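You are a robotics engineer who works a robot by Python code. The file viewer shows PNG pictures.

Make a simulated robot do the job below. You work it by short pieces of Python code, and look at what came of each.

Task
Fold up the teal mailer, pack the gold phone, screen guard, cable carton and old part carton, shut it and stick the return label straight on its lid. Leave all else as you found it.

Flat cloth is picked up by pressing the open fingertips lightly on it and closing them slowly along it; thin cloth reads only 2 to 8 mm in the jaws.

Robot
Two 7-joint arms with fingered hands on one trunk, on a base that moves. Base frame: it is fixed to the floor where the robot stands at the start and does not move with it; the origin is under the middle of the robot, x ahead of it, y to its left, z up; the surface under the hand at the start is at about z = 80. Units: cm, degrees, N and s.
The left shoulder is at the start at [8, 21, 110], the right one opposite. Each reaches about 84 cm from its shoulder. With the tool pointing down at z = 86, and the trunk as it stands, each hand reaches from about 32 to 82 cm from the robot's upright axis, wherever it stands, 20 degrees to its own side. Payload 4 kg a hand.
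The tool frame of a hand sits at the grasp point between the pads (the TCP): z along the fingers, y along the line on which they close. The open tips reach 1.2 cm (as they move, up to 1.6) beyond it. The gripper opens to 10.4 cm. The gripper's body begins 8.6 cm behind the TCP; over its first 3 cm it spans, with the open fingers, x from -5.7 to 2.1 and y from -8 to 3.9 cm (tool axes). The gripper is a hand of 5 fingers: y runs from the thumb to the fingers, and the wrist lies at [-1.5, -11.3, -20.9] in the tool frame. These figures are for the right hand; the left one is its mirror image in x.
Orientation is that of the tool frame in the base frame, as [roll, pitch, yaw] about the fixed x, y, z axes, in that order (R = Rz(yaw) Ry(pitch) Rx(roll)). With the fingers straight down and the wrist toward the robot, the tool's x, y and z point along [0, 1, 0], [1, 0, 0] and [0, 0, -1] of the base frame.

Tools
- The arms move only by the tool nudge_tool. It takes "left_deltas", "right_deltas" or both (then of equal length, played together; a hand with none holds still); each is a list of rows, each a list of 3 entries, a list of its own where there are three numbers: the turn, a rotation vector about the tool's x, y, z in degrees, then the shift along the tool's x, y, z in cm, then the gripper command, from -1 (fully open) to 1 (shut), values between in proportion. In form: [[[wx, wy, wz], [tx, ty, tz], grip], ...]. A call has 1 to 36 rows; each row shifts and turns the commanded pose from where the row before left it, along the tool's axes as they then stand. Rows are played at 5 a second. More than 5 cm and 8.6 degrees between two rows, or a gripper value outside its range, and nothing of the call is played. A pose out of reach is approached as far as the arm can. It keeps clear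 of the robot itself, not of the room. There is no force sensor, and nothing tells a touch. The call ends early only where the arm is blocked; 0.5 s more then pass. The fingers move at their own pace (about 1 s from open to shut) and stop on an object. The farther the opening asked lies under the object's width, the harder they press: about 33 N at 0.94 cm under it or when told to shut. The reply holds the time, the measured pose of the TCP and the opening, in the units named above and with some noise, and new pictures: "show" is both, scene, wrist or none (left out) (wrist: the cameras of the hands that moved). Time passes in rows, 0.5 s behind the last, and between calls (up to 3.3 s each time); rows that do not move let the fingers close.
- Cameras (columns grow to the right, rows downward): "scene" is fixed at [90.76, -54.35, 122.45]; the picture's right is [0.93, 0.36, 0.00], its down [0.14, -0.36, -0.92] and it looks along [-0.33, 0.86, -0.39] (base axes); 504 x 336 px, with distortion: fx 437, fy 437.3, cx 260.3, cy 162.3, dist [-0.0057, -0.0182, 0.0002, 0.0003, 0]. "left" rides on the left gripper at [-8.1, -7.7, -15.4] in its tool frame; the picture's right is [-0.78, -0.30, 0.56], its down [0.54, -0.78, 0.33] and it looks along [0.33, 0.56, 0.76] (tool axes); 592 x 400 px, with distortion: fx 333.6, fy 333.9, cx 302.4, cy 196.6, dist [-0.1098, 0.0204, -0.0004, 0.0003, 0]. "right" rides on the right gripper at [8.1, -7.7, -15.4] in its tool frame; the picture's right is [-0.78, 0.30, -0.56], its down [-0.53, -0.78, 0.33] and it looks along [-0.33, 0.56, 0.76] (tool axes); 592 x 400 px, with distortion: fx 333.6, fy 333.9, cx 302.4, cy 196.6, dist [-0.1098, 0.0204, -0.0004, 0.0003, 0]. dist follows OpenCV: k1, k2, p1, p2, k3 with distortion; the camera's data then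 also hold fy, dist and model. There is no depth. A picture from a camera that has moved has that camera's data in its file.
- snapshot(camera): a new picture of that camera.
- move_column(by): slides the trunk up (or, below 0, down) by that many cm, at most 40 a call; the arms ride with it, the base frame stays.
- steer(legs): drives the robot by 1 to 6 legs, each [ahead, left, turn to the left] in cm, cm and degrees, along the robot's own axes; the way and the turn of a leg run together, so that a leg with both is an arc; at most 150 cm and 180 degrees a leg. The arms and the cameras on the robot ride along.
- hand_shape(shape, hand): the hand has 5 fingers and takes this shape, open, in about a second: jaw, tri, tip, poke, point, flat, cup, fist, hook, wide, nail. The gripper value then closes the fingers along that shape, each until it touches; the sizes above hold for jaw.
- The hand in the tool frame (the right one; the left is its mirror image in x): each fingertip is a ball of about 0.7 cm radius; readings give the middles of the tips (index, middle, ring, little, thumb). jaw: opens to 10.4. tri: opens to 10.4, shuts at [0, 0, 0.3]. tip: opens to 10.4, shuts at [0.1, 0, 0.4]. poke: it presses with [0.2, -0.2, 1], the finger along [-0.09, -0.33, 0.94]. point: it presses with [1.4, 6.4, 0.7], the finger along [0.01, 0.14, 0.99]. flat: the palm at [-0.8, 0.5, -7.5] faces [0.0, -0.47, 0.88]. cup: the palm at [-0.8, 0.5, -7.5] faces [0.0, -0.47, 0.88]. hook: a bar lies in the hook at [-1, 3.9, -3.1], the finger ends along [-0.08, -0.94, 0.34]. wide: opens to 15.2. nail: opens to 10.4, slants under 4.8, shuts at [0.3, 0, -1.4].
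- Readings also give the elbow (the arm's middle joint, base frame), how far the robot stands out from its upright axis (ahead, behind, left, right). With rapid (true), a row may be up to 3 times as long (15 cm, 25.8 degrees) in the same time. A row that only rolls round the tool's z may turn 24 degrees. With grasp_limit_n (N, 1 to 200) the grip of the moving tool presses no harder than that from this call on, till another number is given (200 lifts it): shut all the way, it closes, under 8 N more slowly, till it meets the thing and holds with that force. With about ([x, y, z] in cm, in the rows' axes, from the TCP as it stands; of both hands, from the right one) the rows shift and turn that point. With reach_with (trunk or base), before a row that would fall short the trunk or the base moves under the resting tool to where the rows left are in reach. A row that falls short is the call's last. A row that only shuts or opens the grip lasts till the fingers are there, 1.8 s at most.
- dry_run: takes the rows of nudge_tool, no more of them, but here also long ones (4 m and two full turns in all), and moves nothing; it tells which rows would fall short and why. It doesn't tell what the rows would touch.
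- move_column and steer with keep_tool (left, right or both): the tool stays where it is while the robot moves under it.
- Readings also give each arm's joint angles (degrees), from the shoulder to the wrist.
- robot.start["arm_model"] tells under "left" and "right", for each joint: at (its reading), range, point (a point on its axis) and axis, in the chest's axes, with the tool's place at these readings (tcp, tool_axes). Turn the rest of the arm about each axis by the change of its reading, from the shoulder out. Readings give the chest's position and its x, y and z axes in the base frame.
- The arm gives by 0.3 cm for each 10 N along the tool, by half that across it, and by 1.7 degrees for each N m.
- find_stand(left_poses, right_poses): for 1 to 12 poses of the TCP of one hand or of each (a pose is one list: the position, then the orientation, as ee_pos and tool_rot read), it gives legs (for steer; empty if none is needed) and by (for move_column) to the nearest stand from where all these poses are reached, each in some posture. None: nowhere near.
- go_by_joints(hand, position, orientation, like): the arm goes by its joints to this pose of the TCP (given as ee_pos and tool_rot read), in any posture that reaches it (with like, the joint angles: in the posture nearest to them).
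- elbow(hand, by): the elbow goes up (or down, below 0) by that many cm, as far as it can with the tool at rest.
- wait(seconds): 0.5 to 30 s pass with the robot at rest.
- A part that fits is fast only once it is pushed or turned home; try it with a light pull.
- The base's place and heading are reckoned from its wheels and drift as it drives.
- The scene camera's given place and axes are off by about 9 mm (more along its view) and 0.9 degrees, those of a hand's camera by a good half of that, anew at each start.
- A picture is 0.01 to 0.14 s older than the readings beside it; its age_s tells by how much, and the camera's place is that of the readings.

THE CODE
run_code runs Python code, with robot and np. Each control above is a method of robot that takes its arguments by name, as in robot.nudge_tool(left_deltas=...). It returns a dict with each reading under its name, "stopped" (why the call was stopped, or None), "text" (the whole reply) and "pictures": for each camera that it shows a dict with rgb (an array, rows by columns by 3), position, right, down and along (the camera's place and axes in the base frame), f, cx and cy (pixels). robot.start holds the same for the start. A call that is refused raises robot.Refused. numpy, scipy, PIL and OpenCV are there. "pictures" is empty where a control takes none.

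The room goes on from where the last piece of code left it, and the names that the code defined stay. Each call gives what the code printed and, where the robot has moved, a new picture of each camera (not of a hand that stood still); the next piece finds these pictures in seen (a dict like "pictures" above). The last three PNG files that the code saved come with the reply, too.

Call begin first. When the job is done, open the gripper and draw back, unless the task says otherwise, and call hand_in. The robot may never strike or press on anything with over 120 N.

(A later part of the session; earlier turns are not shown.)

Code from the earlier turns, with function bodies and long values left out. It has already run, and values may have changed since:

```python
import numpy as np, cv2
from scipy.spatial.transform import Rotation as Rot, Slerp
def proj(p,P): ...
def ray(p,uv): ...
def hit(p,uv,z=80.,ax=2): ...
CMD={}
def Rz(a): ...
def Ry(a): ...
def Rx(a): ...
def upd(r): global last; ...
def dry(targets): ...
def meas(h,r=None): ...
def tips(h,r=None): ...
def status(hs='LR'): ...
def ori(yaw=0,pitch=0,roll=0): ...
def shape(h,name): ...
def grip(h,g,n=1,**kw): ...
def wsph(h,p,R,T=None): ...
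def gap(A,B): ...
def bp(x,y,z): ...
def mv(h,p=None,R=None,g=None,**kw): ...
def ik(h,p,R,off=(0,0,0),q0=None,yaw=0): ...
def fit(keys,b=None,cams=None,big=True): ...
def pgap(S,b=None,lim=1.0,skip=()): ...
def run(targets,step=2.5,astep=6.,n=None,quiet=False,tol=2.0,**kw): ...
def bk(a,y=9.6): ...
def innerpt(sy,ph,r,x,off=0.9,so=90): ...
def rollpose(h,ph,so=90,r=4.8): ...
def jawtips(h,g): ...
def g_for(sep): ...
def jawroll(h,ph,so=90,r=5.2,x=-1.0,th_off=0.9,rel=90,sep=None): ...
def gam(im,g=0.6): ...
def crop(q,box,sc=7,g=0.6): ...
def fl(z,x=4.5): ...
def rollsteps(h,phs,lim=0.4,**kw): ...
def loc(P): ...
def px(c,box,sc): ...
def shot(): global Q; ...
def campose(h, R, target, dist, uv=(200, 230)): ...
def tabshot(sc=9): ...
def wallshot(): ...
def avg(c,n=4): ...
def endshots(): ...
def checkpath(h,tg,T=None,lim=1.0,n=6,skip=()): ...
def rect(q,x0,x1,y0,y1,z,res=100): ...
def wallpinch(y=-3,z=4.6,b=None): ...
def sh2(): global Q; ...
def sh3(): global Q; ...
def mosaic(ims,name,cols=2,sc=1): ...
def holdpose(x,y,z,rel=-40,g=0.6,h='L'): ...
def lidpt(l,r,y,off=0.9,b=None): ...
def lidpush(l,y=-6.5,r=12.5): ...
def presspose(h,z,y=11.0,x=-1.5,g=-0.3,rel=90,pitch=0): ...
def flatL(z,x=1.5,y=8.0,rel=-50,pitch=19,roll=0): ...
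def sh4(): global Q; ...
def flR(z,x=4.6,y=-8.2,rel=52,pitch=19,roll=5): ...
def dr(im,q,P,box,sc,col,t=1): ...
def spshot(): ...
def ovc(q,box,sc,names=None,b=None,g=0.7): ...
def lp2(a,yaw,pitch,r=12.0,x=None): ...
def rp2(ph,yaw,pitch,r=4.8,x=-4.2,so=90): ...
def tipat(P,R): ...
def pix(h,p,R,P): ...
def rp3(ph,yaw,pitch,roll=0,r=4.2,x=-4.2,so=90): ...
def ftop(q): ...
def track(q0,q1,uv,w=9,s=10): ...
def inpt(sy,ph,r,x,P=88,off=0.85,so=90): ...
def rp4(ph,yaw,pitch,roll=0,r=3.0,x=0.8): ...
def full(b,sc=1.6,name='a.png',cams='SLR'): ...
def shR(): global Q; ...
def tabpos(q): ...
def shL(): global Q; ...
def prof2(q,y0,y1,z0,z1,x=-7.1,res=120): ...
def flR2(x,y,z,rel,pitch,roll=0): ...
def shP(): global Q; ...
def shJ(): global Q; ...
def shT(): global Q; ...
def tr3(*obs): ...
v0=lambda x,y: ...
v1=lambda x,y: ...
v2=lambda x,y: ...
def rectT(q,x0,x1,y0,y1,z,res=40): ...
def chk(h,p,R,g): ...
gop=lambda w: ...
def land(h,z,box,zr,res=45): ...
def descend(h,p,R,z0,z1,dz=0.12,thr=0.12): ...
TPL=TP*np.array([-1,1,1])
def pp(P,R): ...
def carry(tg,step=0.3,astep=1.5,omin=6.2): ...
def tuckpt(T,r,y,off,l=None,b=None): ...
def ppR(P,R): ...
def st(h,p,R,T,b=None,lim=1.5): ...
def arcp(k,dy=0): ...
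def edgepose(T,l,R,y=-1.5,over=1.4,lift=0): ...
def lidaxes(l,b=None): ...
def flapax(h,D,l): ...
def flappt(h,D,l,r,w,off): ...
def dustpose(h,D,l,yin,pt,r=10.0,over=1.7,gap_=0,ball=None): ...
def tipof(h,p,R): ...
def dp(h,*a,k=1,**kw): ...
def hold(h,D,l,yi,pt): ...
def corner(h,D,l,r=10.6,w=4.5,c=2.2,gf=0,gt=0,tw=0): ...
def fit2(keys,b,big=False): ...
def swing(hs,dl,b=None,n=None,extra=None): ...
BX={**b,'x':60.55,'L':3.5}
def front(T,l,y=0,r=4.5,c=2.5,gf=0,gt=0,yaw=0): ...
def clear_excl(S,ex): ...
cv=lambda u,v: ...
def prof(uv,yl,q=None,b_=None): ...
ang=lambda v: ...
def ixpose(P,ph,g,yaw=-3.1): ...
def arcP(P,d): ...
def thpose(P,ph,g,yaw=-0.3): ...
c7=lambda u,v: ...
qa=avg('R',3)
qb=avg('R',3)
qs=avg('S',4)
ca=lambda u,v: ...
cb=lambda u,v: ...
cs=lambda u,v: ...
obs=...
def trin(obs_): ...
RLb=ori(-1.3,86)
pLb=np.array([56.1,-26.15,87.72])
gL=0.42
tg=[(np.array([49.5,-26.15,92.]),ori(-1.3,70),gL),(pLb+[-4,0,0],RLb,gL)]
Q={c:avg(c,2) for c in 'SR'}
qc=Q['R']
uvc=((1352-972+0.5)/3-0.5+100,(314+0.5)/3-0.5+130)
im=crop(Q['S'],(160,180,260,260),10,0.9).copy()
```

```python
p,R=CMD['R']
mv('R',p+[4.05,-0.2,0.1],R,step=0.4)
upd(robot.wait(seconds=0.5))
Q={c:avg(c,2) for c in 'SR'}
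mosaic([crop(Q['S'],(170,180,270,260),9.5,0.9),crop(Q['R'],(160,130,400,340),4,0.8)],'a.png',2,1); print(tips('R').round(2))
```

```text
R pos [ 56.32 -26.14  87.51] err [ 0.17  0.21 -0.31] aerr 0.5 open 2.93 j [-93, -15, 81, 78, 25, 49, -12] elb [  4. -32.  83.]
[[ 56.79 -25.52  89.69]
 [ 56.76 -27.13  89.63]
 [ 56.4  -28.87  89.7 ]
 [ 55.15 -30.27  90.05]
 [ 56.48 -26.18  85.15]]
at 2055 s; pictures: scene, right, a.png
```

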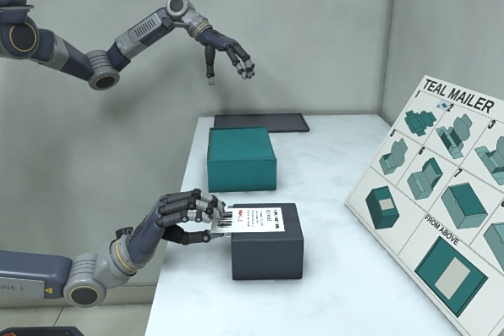

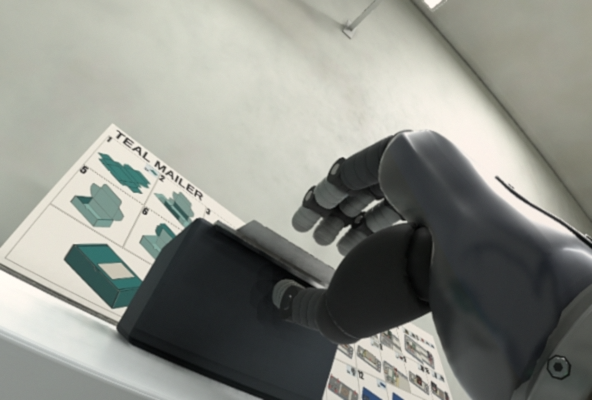

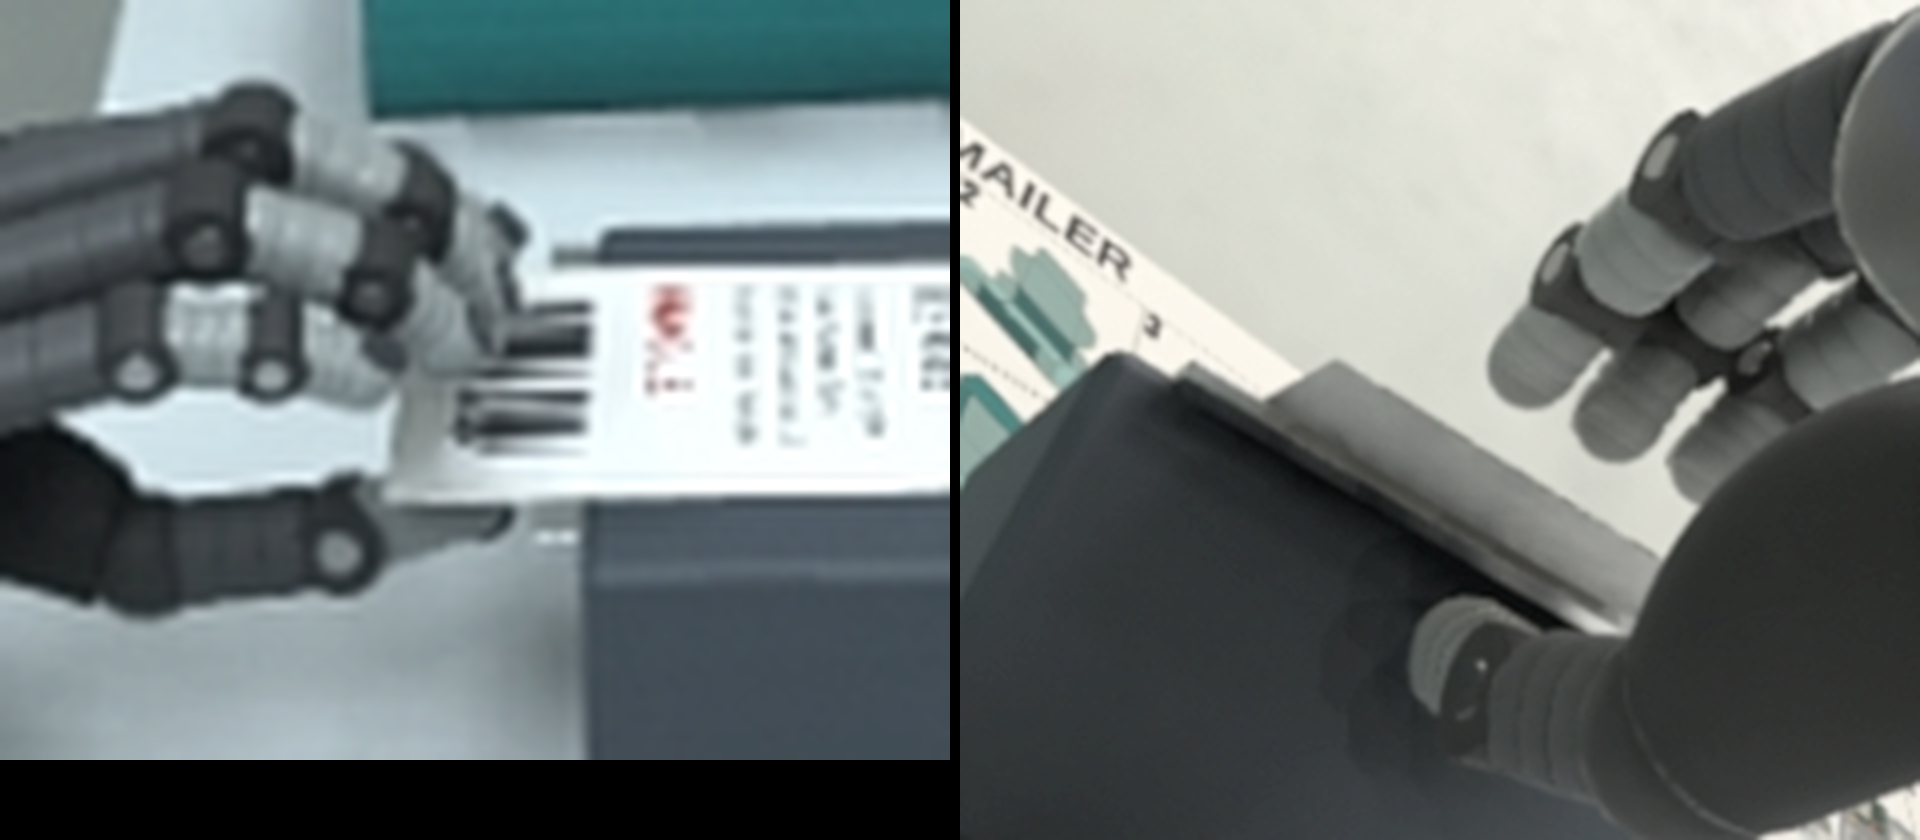

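```python
p,R=CMD['R']
mv('R',p+[-0.1,0,0],R,0.8,n=5,grasp_limit_n=10)
upd(robot.wait(seconds=0.5)); q1=avg('R',1)
grip('R',1.0,n=4); upd(robot.wait(seconds=1)); status(['R'])
Q={c:avg(c,2) for c in 'SR'}
mosaic([crop(Q['S'],(170,180,310,260),6.8,0.9),crop(Q['R'],(160,130,400,340),4,0.8),crop(q1,(160,130,400,340),4,0.8)],'a.png',2,1); print(tips('R').round(2))
```

```text
R pos [ 56.09 -26.17  87.6 ] err [ 0.04  0.18 -0.22] aerr 0.6 open 1.2 j [-92, -15, 80, 79, 25, 49, -12] elb [  4. -32.  83.]
R pos [ 56.09 -26.17  87.6 ] err [ 0.04  0.18 -0.22] aerr 0.4 open 0.4 j [-92, -15, 80, 79, 25, 49, -12] elb [  4. -32.  83.]
[[ 56.48 -25.65  88.22]
 [ 56.28 -27.27  88.26]
 [ 56.08 -28.98  88.22]
 [ 54.78 -30.47  88.36]
 [ 56.15 -26.07  87.13]]
at 2067 s; pictures: scene, right, a.png
```

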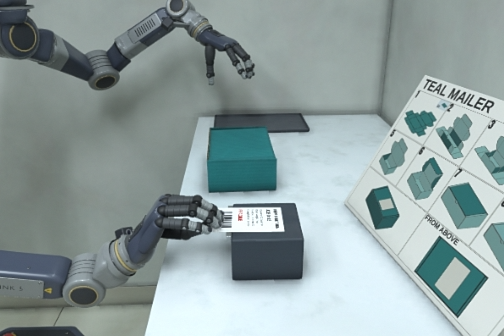

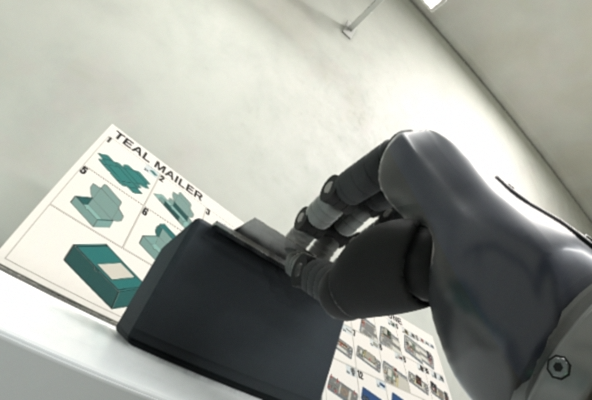

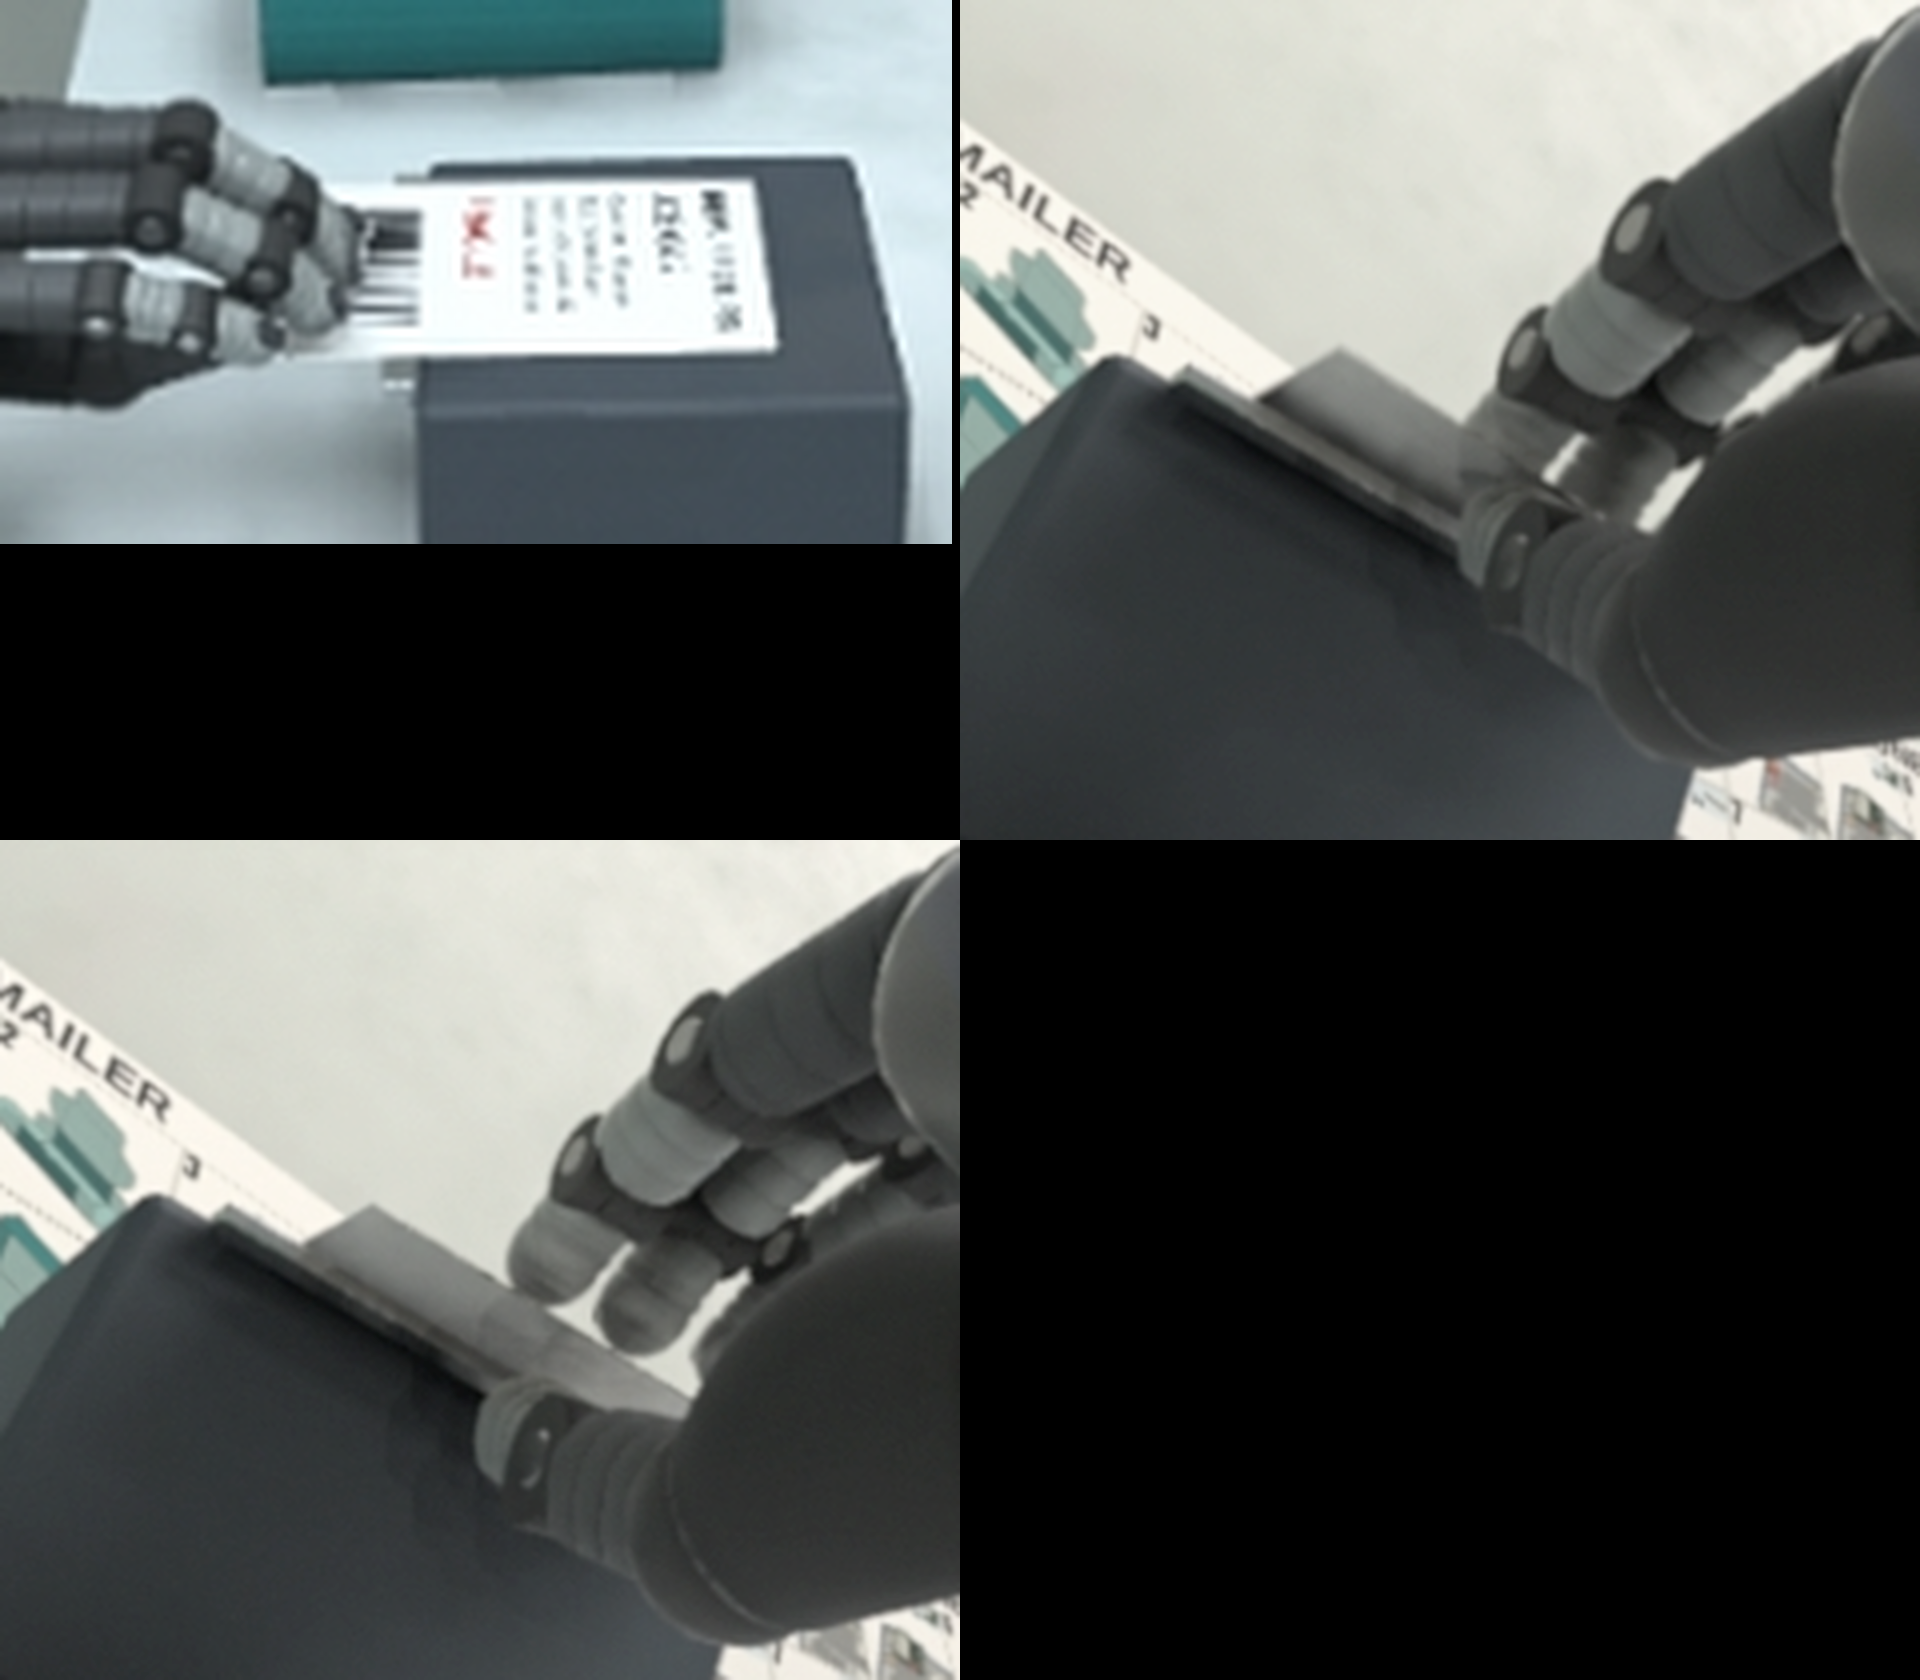

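```python
p,R=CMD['R']
mv('R',p+[-1.5,0,0.5],R,step=0.15)
upd(robot.wait(seconds=0.7))
Q={c:avg(c,1) for c in 'SR'}
mosaic([crop(Q['S'],(170,180,310,260),6.8,0.9),crop(Q['R'],(160,130,400,340),4,0.8)],'a.png',2,1); print(tips('R').round(2))
```

```text
R pos [ 54.5  -26.17  88.12] err [-0.05  0.18 -0.2 ] aerr 0.4 open 0.22 j [-81, -16, 68, 83, 27, 48, -14] elb [  2. -33.  83.]
[[ 54.92 -25.56  88.68]
 [ 54.84 -27.26  88.77]
 [ 54.48 -28.83  88.7 ]
 [ 53.26 -30.52  88.7 ]
 [ 54.64 -26.18  87.64]]
at 2074 s; pictures: scene, right, a.png
```

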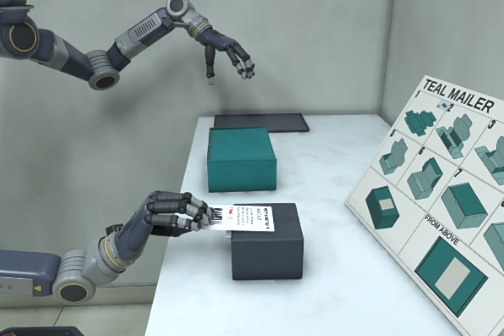

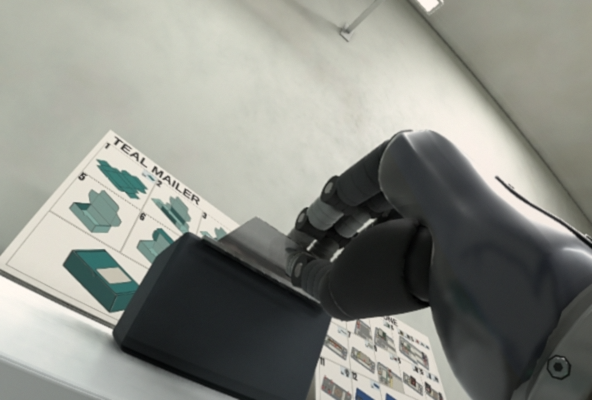

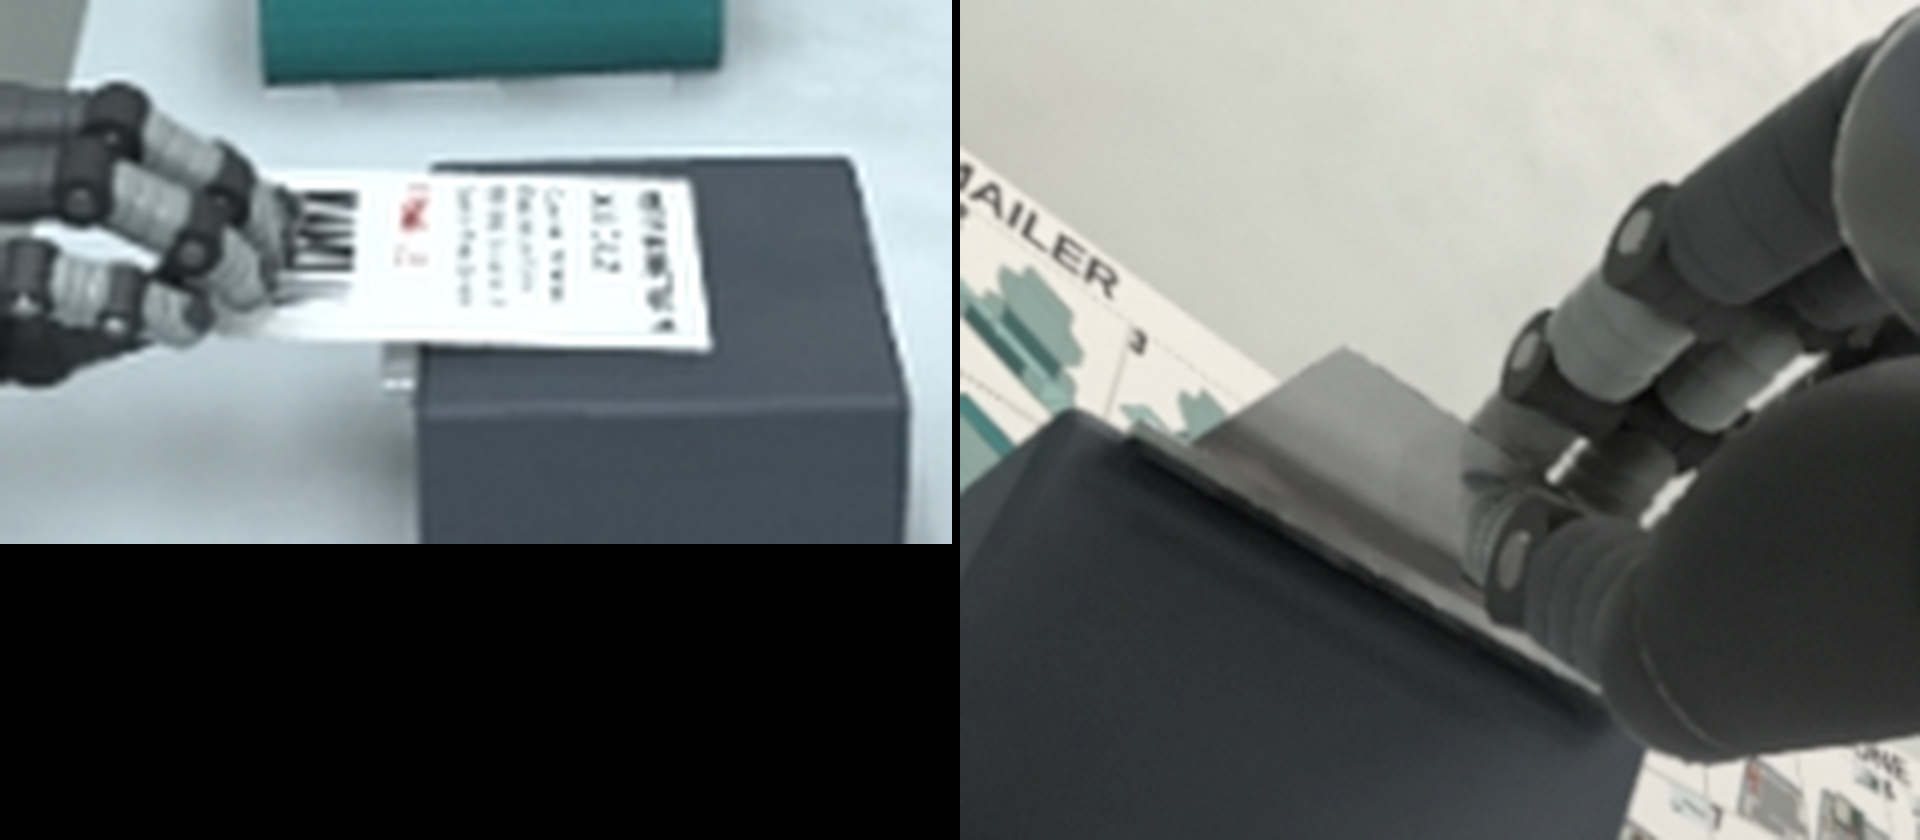

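```python
p,R=CMD['R']
mv('R',p+[-0.3,0,3.0],R,step=0.25)
upd(robot.wait(seconds=0.7))
Q={c:avg(c,1) for c in 'SR'}
mosaic([crop(Q['S'],(170,160,310,260),6.8,0.9),crop(Q['R'],(130,130,400,340),3.5,0.8)],'a.png',2,1); print(tips('R').round(2))
```

```text
R pos [ 54.09 -26.23  91.18] err [-0.16  0.12 -0.14] aerr 0.4 open 0.13 j [-77, -17, 66, 89, 29, 43, -16] elb [  2. -33.  84.]
[[ 54.51 -25.66  91.72]
 [ 54.43 -27.36  91.81]
 [ 54.2  -29.11  91.75]
 [ 52.86 -30.62  91.74]
 [ 54.24 -26.28  90.68]]
at 2082 s; pictures: scene, right, a.png
```

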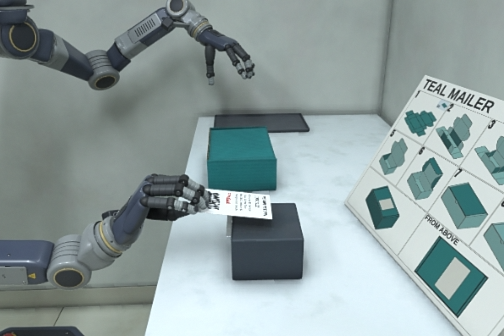

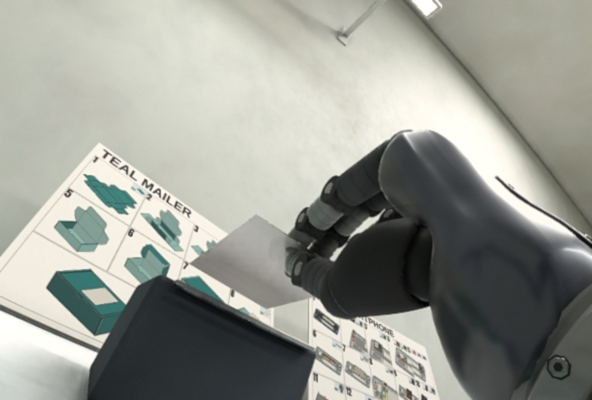

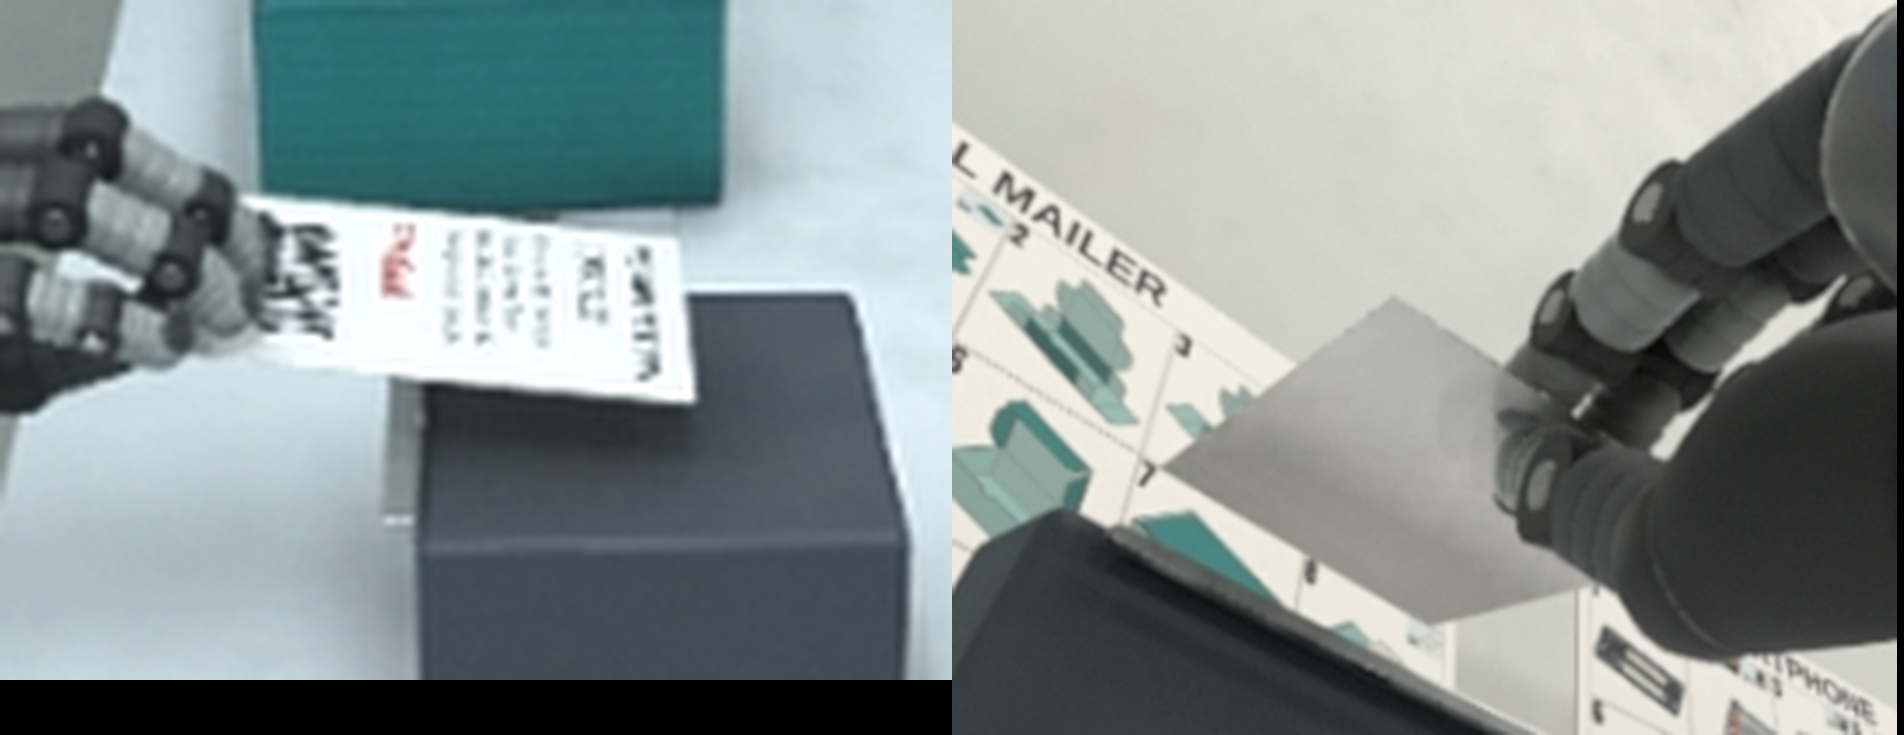

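```python
p,R=CMD['R']
mv('R',p+[-0.5,2,3.0],ori(-1.3,82),step=0.4,astep=1)
upd(robot.wait(seconds=1))
Q={c:avg(c,3) for c in 'SR'}; pm,Rm_=meas('R')
mosaic([crop(Q['S'],(190,160,290,220),10,1.0),crop(Q['R'],(180,200,330,320),6.5,0.8)],'a.png',2,1); print(tips('R').round(2))
```

```text
R pos [ 53.72 -24.24  94.24] err [-0.03  0.11 -0.08] aerr 0.3 open 0.09 j [-69, -16, 58, 100, 35, 31, -26] elb [  1. -32.  83.]
[[ 54.21 -23.67  94.72]
 [ 54.13 -25.37  94.81]
 [ 53.92 -27.14  94.66]
 [ 52.55 -28.63  94.84]
 [ 53.85 -24.29  93.7 ]]
at 2091 s; pictures: scene, right, a.png
```

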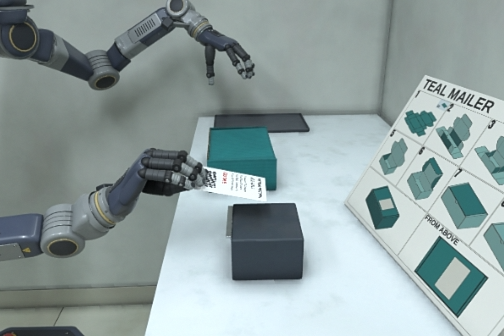

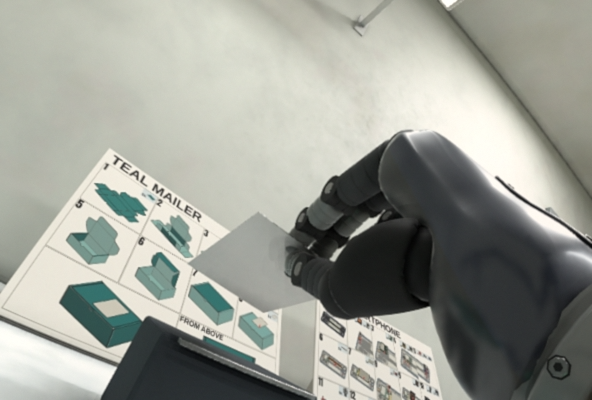

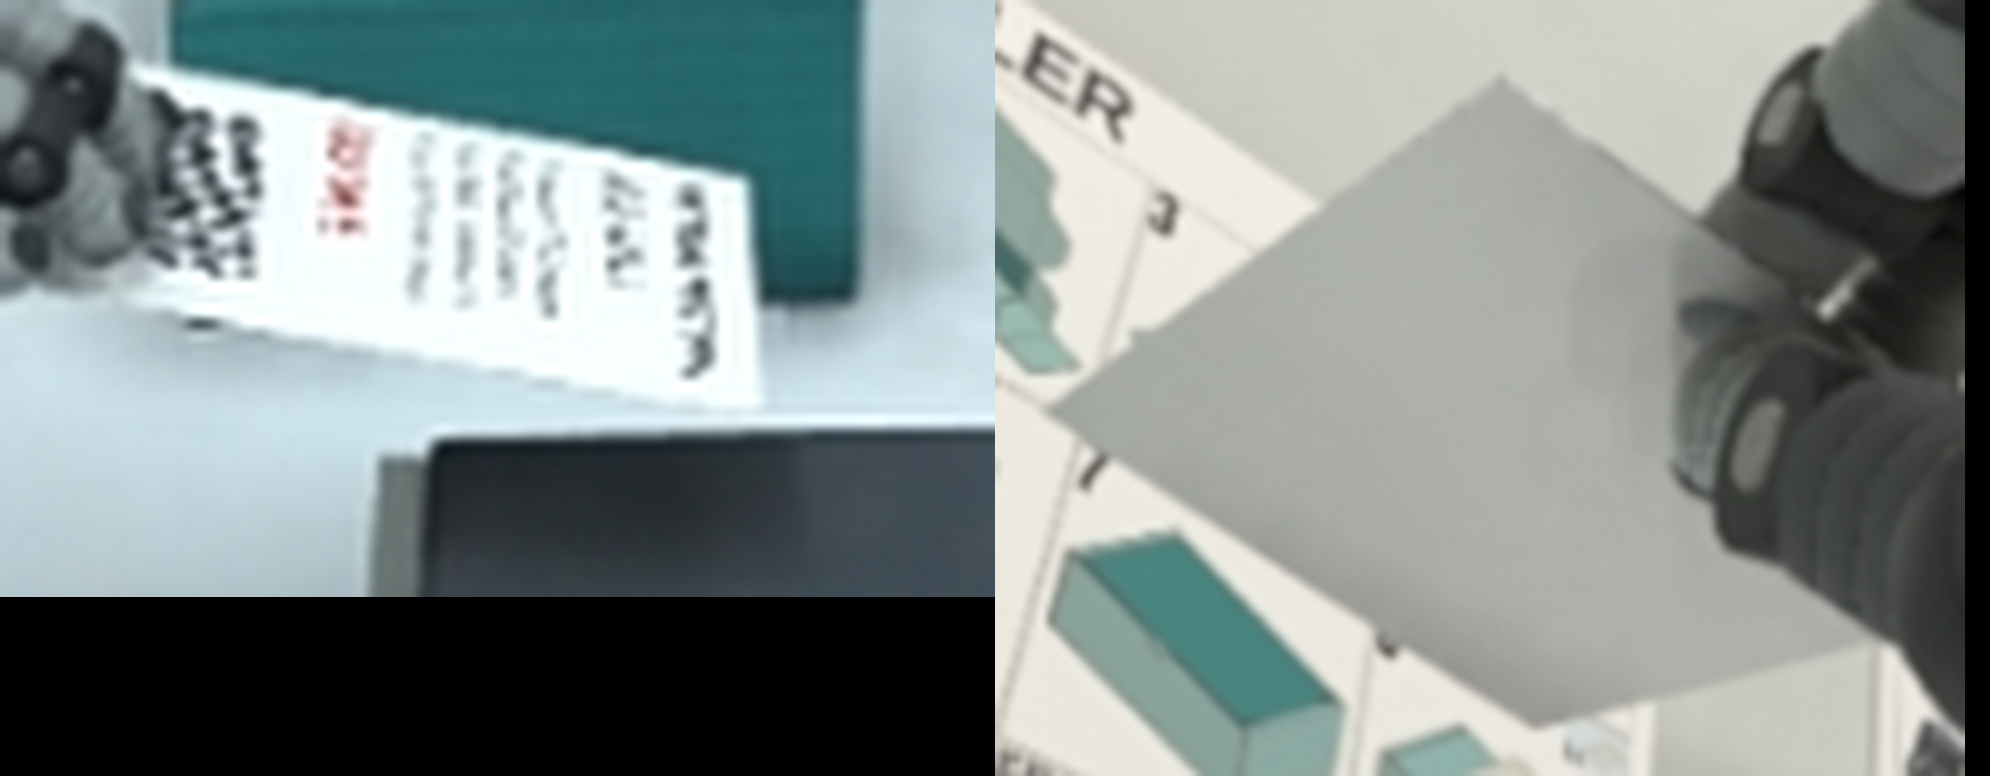

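```python
from scipy.optimize import least_squares
LW,LL=7.62,11.43
LC={'nL':np.array([-LL/2,LW/2,0]),'nR':np.array([-LL/2,-LW/2,0]),'fL':np.array([LL/2,LW/2,0]),'fR':np.array([LL/2,-LW/2,0])}
def labR(v): return Rz(v[3])@Ry(v[4])@Rx(v[5])
def labfit(pts,lines,v0,w={'S':0.5}):
    def res(v):
        R=labR(v); o=[]
        for q,k,uv in pts: o+=list((np.ravel(proj(q,v[:3]+R@LC[k]))-uv)*w.get(q['h'],1))
        for q,k1,k2,uv in lines:
            a=np.ravel(proj(q,v[:3]+R@LC[k1])); c=np.ravel(proj(q,v[:3]+R@LC[k2])); d=(c-a)/np.linalg.norm(c-a); e=np.array(uv)-a
            o.append((d[0]*e[1]-d[1]*e[0])*w.get(q['h'],1))
        return np.r_[o,(v-v0)*0.01]
    o=least_squares(res,np.array(v0,float)); print('label',o.x.round(2),'rms',np.sqrt((o.fun**2).mean()).round(2)); return o.x
cr=lambda u,v:np.array(((u-995+0.5)/6.5-0.5+180,(v+0.5)/6.5-0.5+200)); cs2=lambda u,v:np.array(((u+0.5)/10-0.5+190,(v+0.5)/10-0.5+160))
ptsR=[(Q['R'],'nL',cr(1503,73)),(Q['R'],'fL',cr(1042,410)),(Q['R'],'fR',cr(1537,729))]
lnR=[(Q['R'],'nR','fR',cr(1875,640)),(Q['R'],'nL','nR',cr(1700,218))]
ptsS=[(Q['S'],'fL',cs2(748,180)),(Q['S'],'fR',cs2(765,415))]; lnS=[(Q['S'],'nL','fL',cs2(180,73)),(Q['S'],'nR','fR',cs2(200,316))]
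v0=[58.5,-24.3,93.2,-1,12,0]
v1=labfit(ptsR,lnR,v0); v2=labfit(ptsR+ptsS,lnR+lnS,v0)
for v in(v1,v2): print('in tool: centre',(Rm_.T@(v[:3]-pm)).round(2),'near mid',(Rm_.T@(v[:3]+labR(v)@np.array([-LL/2,0,0])-pm)).round(2))
Ppin=bp(4.8,-2,8.5)
for yaw,pitch,roll in[(-30,0,0),(-45,0,0),(-45,10,0),(-60,10,0),(-45,15,-15),(-30,10,-15),(-30,20,-20),(-60,20,0)]:
    R=ori(yaw,pitch,roll); p=pp(Ppin,R); S=wsph('L',p,R,TPL)
    SR_=wsph('R',bp(-5,-2,10.3),ori(1,78),jawtips('R',1))
    print(yaw,pitch,roll,pgap(S,BX,lim=2.2),ik('L',p,R)[:2],'other',gap(S,SR_)[0])
print(pgap(SR_,BX,lim=2),ik('R',bp(-5,-2,10.3),ori(1,78)))
```

```text
label [ 58.44 -24.27  93.21  -0.89  12.72   5.07] rms 0.06
label [ 58.65 -24.34  93.25  -0.88  12.95   5.31] rms 0.26
in tool: centre [ 0.07 -0.35  4.79] near mid [ 0.05  0.14 -0.91]
in tool: centre [ 0.01 -0.27  4.99] near mid [-0.01  0.24 -0.7 ]
-30 0 0 {'B': (2.0, 'ix5'), 'L': (0.3, 'ix5')} (0.0, [38, 66, -61, 78, 59, -72, -1]) other 2.8
-45 0 0 {'B': (2.0, 'ix5'), 'L': (0.3, 'ix5')} (0.0, [36, 69, -60, 67, 73, -73, -25]) other 4.8
-45 10 0 {'B': (2.0, 'ix5'), 'L': (0.3, 'ix5')} (0.0, [41, 61, -58, 72, 74, -65, -30]) other 4.6
-60 10 0 {'B': (2.0, 'ix5'), 'L': (0.3, 'ix5')} (0.0, [35, 66, -52, 55, 86, -73, -54]) other 6.1
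-45 15 -15 {'B': (2.0, 'rg2'), 'L': (0.3, 'ix5')} (0.0, [38, 60, -50, 58, 88, -70, -41]) other 5.5
-30 10 -15 {'B': (2.0, 'ix5'), 'L': (0.3, 'ix5')} (0.0, [43, 57, -56, 74, 73, -64, -13]) other 3.4
-30 20 -20 {'B': (2.0, 'ix5'), 'L': (0.2, 'th2'), 'DL': (2.1, 'lt5')} (0.0, [45, 50, -53, 73, 81, -59, -26]) other 4.0
-60 20 0 {'B': (2.0, 'ix5'), 'L': (0.3, 'ix5')} (0.0, [37, 60, -48, 55, 90, -70, -63]) other 6.2
{'F': (0.1, 'th2'), 'L': (0.4, 'th3'), 'T': (0.4, 'th3')} (0.0, [-78, 30, 47, 62, 25, 47, -54], [9.0, -10.0, 85.0], [33.0, 7.0, 84.0])
at 2091 s; pictures: none, as the robot has not moved
```

```python
vL=(v1+v2)/2
RT=Rm_.T@labR(vL); cT=Rm_.T@(vL[:3]-pm)      # label pose in the tool frame
ZL=87.68
def labpose(dz=0,tilt=16.5,dx=0,dy=0,dyaw=0):
    Rl=Rz(BX['yaw']+dyaw)@Ry(tilt); far=bp(0.15+LL/2+dx,-2+dy,0); far[2]=ZL+dz
    c=far-Rl@np.array([LL/2,0,0]); R=Rl@RT.T; return c-R@cT,R
shape('L','point')
RP=ori(-45,10,0); Ppin=bp(0.15+LL/2-1.0,-2,8.5)
tgL=[(pp(Ppin+[0,6,9],RP),RP,-1)]
checkpath('L',tgL,TPL,lim=3)
run({'L':tgL},step=2,astep=5)
p1,R1=labpose(3.0); print(p1.round(2),np.degrees(np.arcsin(R1[0,2])))
S=wsph('R',*labpose(0),jawtips('R',1)); print(pgap(S,BX,lim=2))
tg=[(np.array([54.5,-10,95.]),R1,None),(p1,R1,None)]
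checkpath('R',tg,jawtips('R',1),lim=3); print(dry({'R':tg}))
```

```text
{} minz 96.9 disp 36.3 tray 20.5 other 39.3 (0.0, [45, 72, -52, 68, 82, -75, -33], [27.0, 39.0, 101.0], [53.0, 32.0, 115.0])
L pos [62.23 20.83 96.52] err [ 0.11 -0.03  0.06] aerr 0.5 open 0.04 j [45, 72, -52, 70, 82, -75, -31] elb [ 25.  39. 102.]
[56.4   9.17 93.58] 78.4779932476594
{'F': (-0.5, 'th2'), 'L': (-0.0, 'th2'), 'T': (-0.0, 'th2')}
{} minz 81.8 disp 5.0 tray 43.8 other 25.9 (0.0, [-75, 0, 50, 100, 47, 25, -59], [5.0, -25.0, 81.0], [32.0, -13.0, 88.0])
{'F': (2.2, 'th2'), 'L': (2.5, 'th2'), 'T': (2.5, 'th2')} minz 82.2 disp 11.7 tray 25.3 other 9.5 (0.0, [-78, 30, 48, 69, 24, 38, -59], [9.0, -10.0, 85.0], [34.0, 6.0, 87.0])
every row is in reach
right fingertips at the last pose, as now bent (base frame): [[47.6, 32.7, 94.0], [48.3, 31.2, 94.2], [48.9, 29.5, 94.1], [48.4, 27.6, 94.6], [47.6, 31.9, 93.0]]
at 2096 s; pictures: scene, left
```

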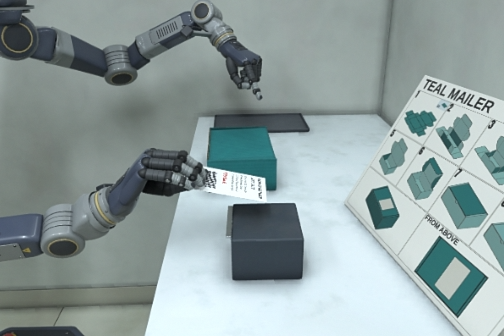

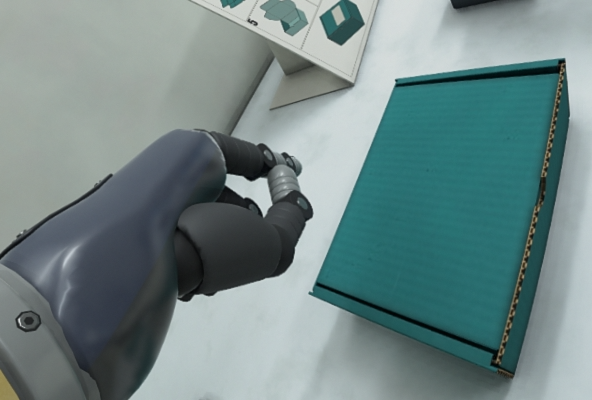

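```python
Q={c:avg(c,2) for c in 'SL'}
b=fit(['x','y','yaw'],dict(BX),cams='L',big=False); b2=fit(['x','y','yaw'],dict(BX),cams='SL',big=False)
BX.update(x=b['x'],y=b['y'],yaw=b['yaw'])
TILT=20
S=wsph('R',*labpose(0,TILT),jawtips('R',1)); print(pgap(S,BX,lim=2))
p1,R1=labpose(3.0,TILT)
run({'R':[(np.array([54.5,-10,96.]),R1,None),(p1+[0,-3,1],R1,None),(p1,R1,None)]},step=1.0,astep=1.5)
upd(robot.wait(seconds=1))
Q={c:avg(c,2) for c in 'SLR'}; pm,Rm_=meas('R')
mosaic([crop(Q['S'],(180,90,300,200),8,1.0),crop(Q['L'],(300,20,592,400),2.5,0.9),crop(Q['R'],(150,200,330,340),5.4,0.8)],'a.png',2,1)
```

```text
fit 1798 {'x': 60.4, 'y': 11.1, 'yaw': 1.1}
fit 5222 {'x': 60.4, 'y': 11.1, 'yaw': 1.3}
{'F': (0.1, 'th2'), 'L': (0.5, 'th2'), 'T': (0.5, 'th2')}
R pos [56.16  9.14 94.16] err [-0.12  0.17 -0.04] aerr 0.3 open 0.11 j [-75, 27, 39, 74, 41, 37, -71] elb [  7. -12.  85.]
at 2105 s; pictures: scene, right, a.png
```

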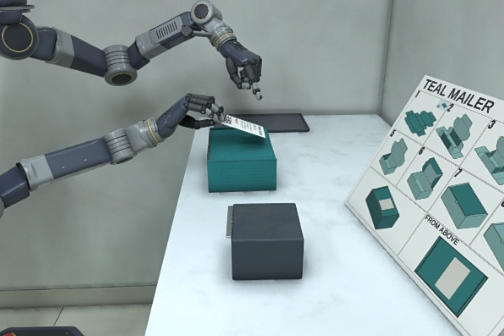

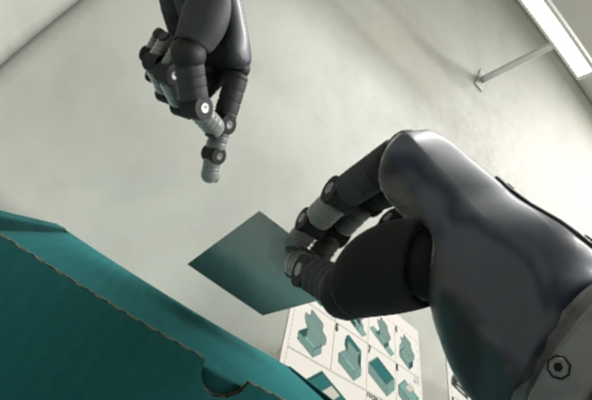

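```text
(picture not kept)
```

```python
cl=lambda u,v:np.array(((u-972+0.5)/2.5-0.5+300,(v+0.5)/2.5-0.5+20)); cr=lambda u,v:np.array(((u+0.5)/5.4-0.5+150,(v-950+0.5)/5.4-0.5+200)); cs2=lambda u,v:np.array(((u+0.5)/8-0.5+180,(v+0.5)/8-0.5+90))
ptsL=[(Q['L'],'nL',cl(1397,344)),(Q['L'],'fL',cl(1098,402))]
lnL=[(Q['L'],'nR','fR',cl(1195,210)),(Q['L'],'nR','fR',cl(1350,142)),(Q['L'],'nL','nR',cl(1415,275)),(Q['L'],'fL','fR',cl(1168,230))]
ptsR=[(Q['R'],'nL',cr(590,1008)),(Q['R'],'fL',cr(203,1296)),(Q['R'],'fR',cr(609,1573))]; lnR=[(Q['R'],'nR','fR',cr(895,1494)),(Q['R'],'nL','nR',cr(750,1130))]
ptsS=[(Q['S'],'fL',cs2(664,290)),(Q['S'],'fR',cs2(687,385))]; lnS=[(Q['S'],'nL','fL',cs2(385,198)),(Q['S'],'nR','fR',cs2(345,268))]
v0=np.r_[pm+Rm_@cT,1,20,0]; print(v0.round(2))
vR_=labfit(ptsR,lnR,v0); vL_=labfit(ptsL,lnL,v0); vA=labfit(ptsL+ptsR+ptsS,lnL+lnR+lnS,v0)
for nm,v in(('R',vR_),('L',vL_),('all',vA)): print(nm,{k:loc(v[:3]+labR(v)@LC[k]).tolist() for k in('fL','fR')})
E=hit(Q['L'],[cl(1211,150),cl(994,683),cl(1468,852),cl(1620,170),cl(1014,659),cl(1466,832)],87.7); print(loc(E))
print('yaws',np.degrees(np.arctan2(-(E[1]-E[0])[0],(E[1]-E[0])[1])),np.degrees(np.arctan2(-(E[2]-E[3])[0],(E[2]-E[3])[1])),np.degrees(np.arctan2((E[4]-E[5])[1],(E[4]-E[5])[0])))
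ES=hit(Q['S'],[cs2(232,824),cs2(769,803)],80.0); print('S yaw',np.degrees(np.arctan2((ES[1]-ES[0])[1],(ES[1]-ES[0])[0])),loc(ES))
```

```text
[60.8   9.33 92.58  1.   20.    0.  ]
label [60.96  9.16 92.51  1.28 20.57  1.67] rms 0.08
label [60.96  9.08 92.14  2.02 19.94  0.59] rms 0.09
label [60.72  9.24 92.47  1.38 20.4   1.26] rms 0.43
R {'fL': [5.91, 1.88, 10.45], 'fR': [5.86, -5.74, 10.24]}
L {'fL': [5.86, 1.87, 10.08], 'fR': [5.95, -5.75, 10.0]}
all {'fL': [5.67, 1.98, 10.4], 'fR': [5.65, -5.64, 10.25]}
[[  7.53 -11.61   7.55]
 [  7.45  11.63   7.55]
 [ -7.5   11.04   7.55]
 [ -7.45  -8.66   7.55]
 [  7.05  10.63   7.55]
 [ -7.35  10.63   7.55]]
yaws 1.2808985823387222 1.227263024423501 1.078506110404361
S yaw 1.4752491497878975 [[ -7.17 -11.67  -0.15]
 [  7.75 -11.57  -0.15]]
at 2105 s; pictures: none, as the robot has not moved
```

```python
p,R=CMD['R']
c0=pm+Rm_@cT; far=c0+Rm_@RT@np.array([LL/2,0,0])
D=Rz(-0.2)@Rot.from_rotvec((Rm_@RT)[:,0]*np.radians(-1.1)).as_matrix()
p2=far+D@(p-far); R2=D@R
run({'R':[(p2+[0,0,-1.0],R2,None),(p2+[0,0,-2.3],R2,None)],'L':[(pp(Ppin+[0.3,3,6],RP),RP,None),(pp(Ppin+[0.5,1,3.5],RP),RP,None)]},step=0.5,astep=1)
upd(robot.wait(seconds=0.7))
Q={c:avg(c,2) for c in 'SLR'}; pm,Rm_=meas('R')
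mosaic([crop(Q['S'],(180,90,300,200),8,1.0),crop(Q['L'],(250,20,592,400),2.5,0.9),crop(Q['R'],(100,160,380,400),3.4,0.8)],'a.png',2,1)
```

```text
R pos [56.36  9.03 91.79] err [ 0.08  0.02 -0.11] aerr 0.4 open 0.25 j [-74, 26, 37, 70, 39, 39, -68] elb [  8. -12.  84.]
L pos [62.81 15.95 91.05] err [0.18 0.09 0.09] aerr 0.5 open 0.04 j [41, 66, -55, 72, 75, -68, -28] elb [25. 36. 99.]
at 2110 s; pictures: scene, right, left, a.png
```

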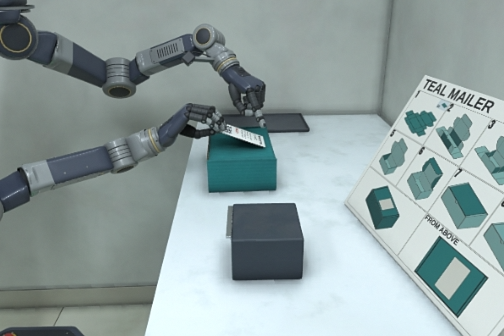

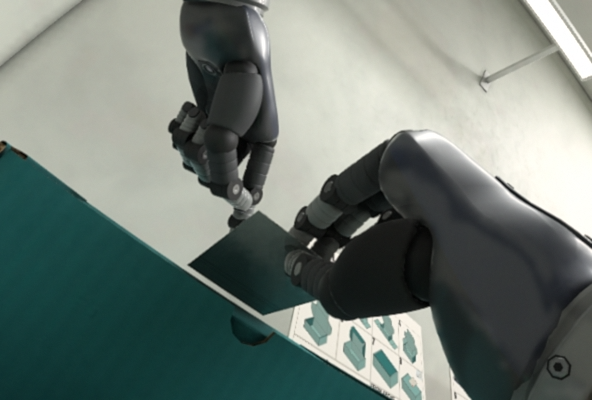

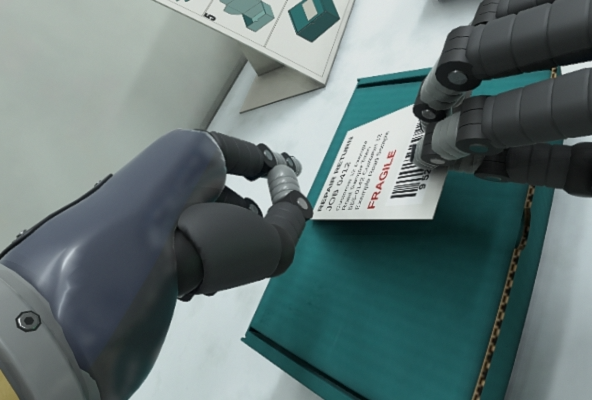

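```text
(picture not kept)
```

```python
cl=lambda u,v:np.array(((u-960+0.5)/2.5-0.5+250,(v+0.5)/2.5-0.5+20))
print('far corners',loc(hit(Q['L'],[cl(1114,499),cl(1203,278)],88.1)))
print('back edge',loc(hit(Q['L'],[cl(1228,150),cl(962,765),cl(1113,415)],87.7)))
q0=Q['R']
p,R=CMD['R']
mv('R',p+[-0.1,0,-0.65],R,step=0.15)
upd(robot.wait(seconds=0.7))
Q={c:avg(c,2) for c in 'SLR'}; pm,Rm_=meas('R')
mosaic([crop(q0,(170,200,330,330),6,0.8),crop(Q['R'],(170,200,330,330),6,0.8),crop(Q['S'],(180,90,300,200),8,1.0),crop(Q['L'],(250,20,592,400),2.4,0.9)],'a.png',2,1)
```

```text
far corners [[ 5.47  1.78  7.95]
 [ 5.75 -5.89  7.95]]
back edge [[  7.56 -11.79   7.55]
 [  7.13  10.29   7.55]
 [  7.37  -1.02   7.55]]
R pos [56.16  9.18 91.27] err [-0.01  0.16  0.02] aerr 0.5 open 0.24 j [-74, 26, 37, 69, 39, 40, -67] elb [  8. -13.  84.]
at 2112 s; pictures: scene, right, a.png
```

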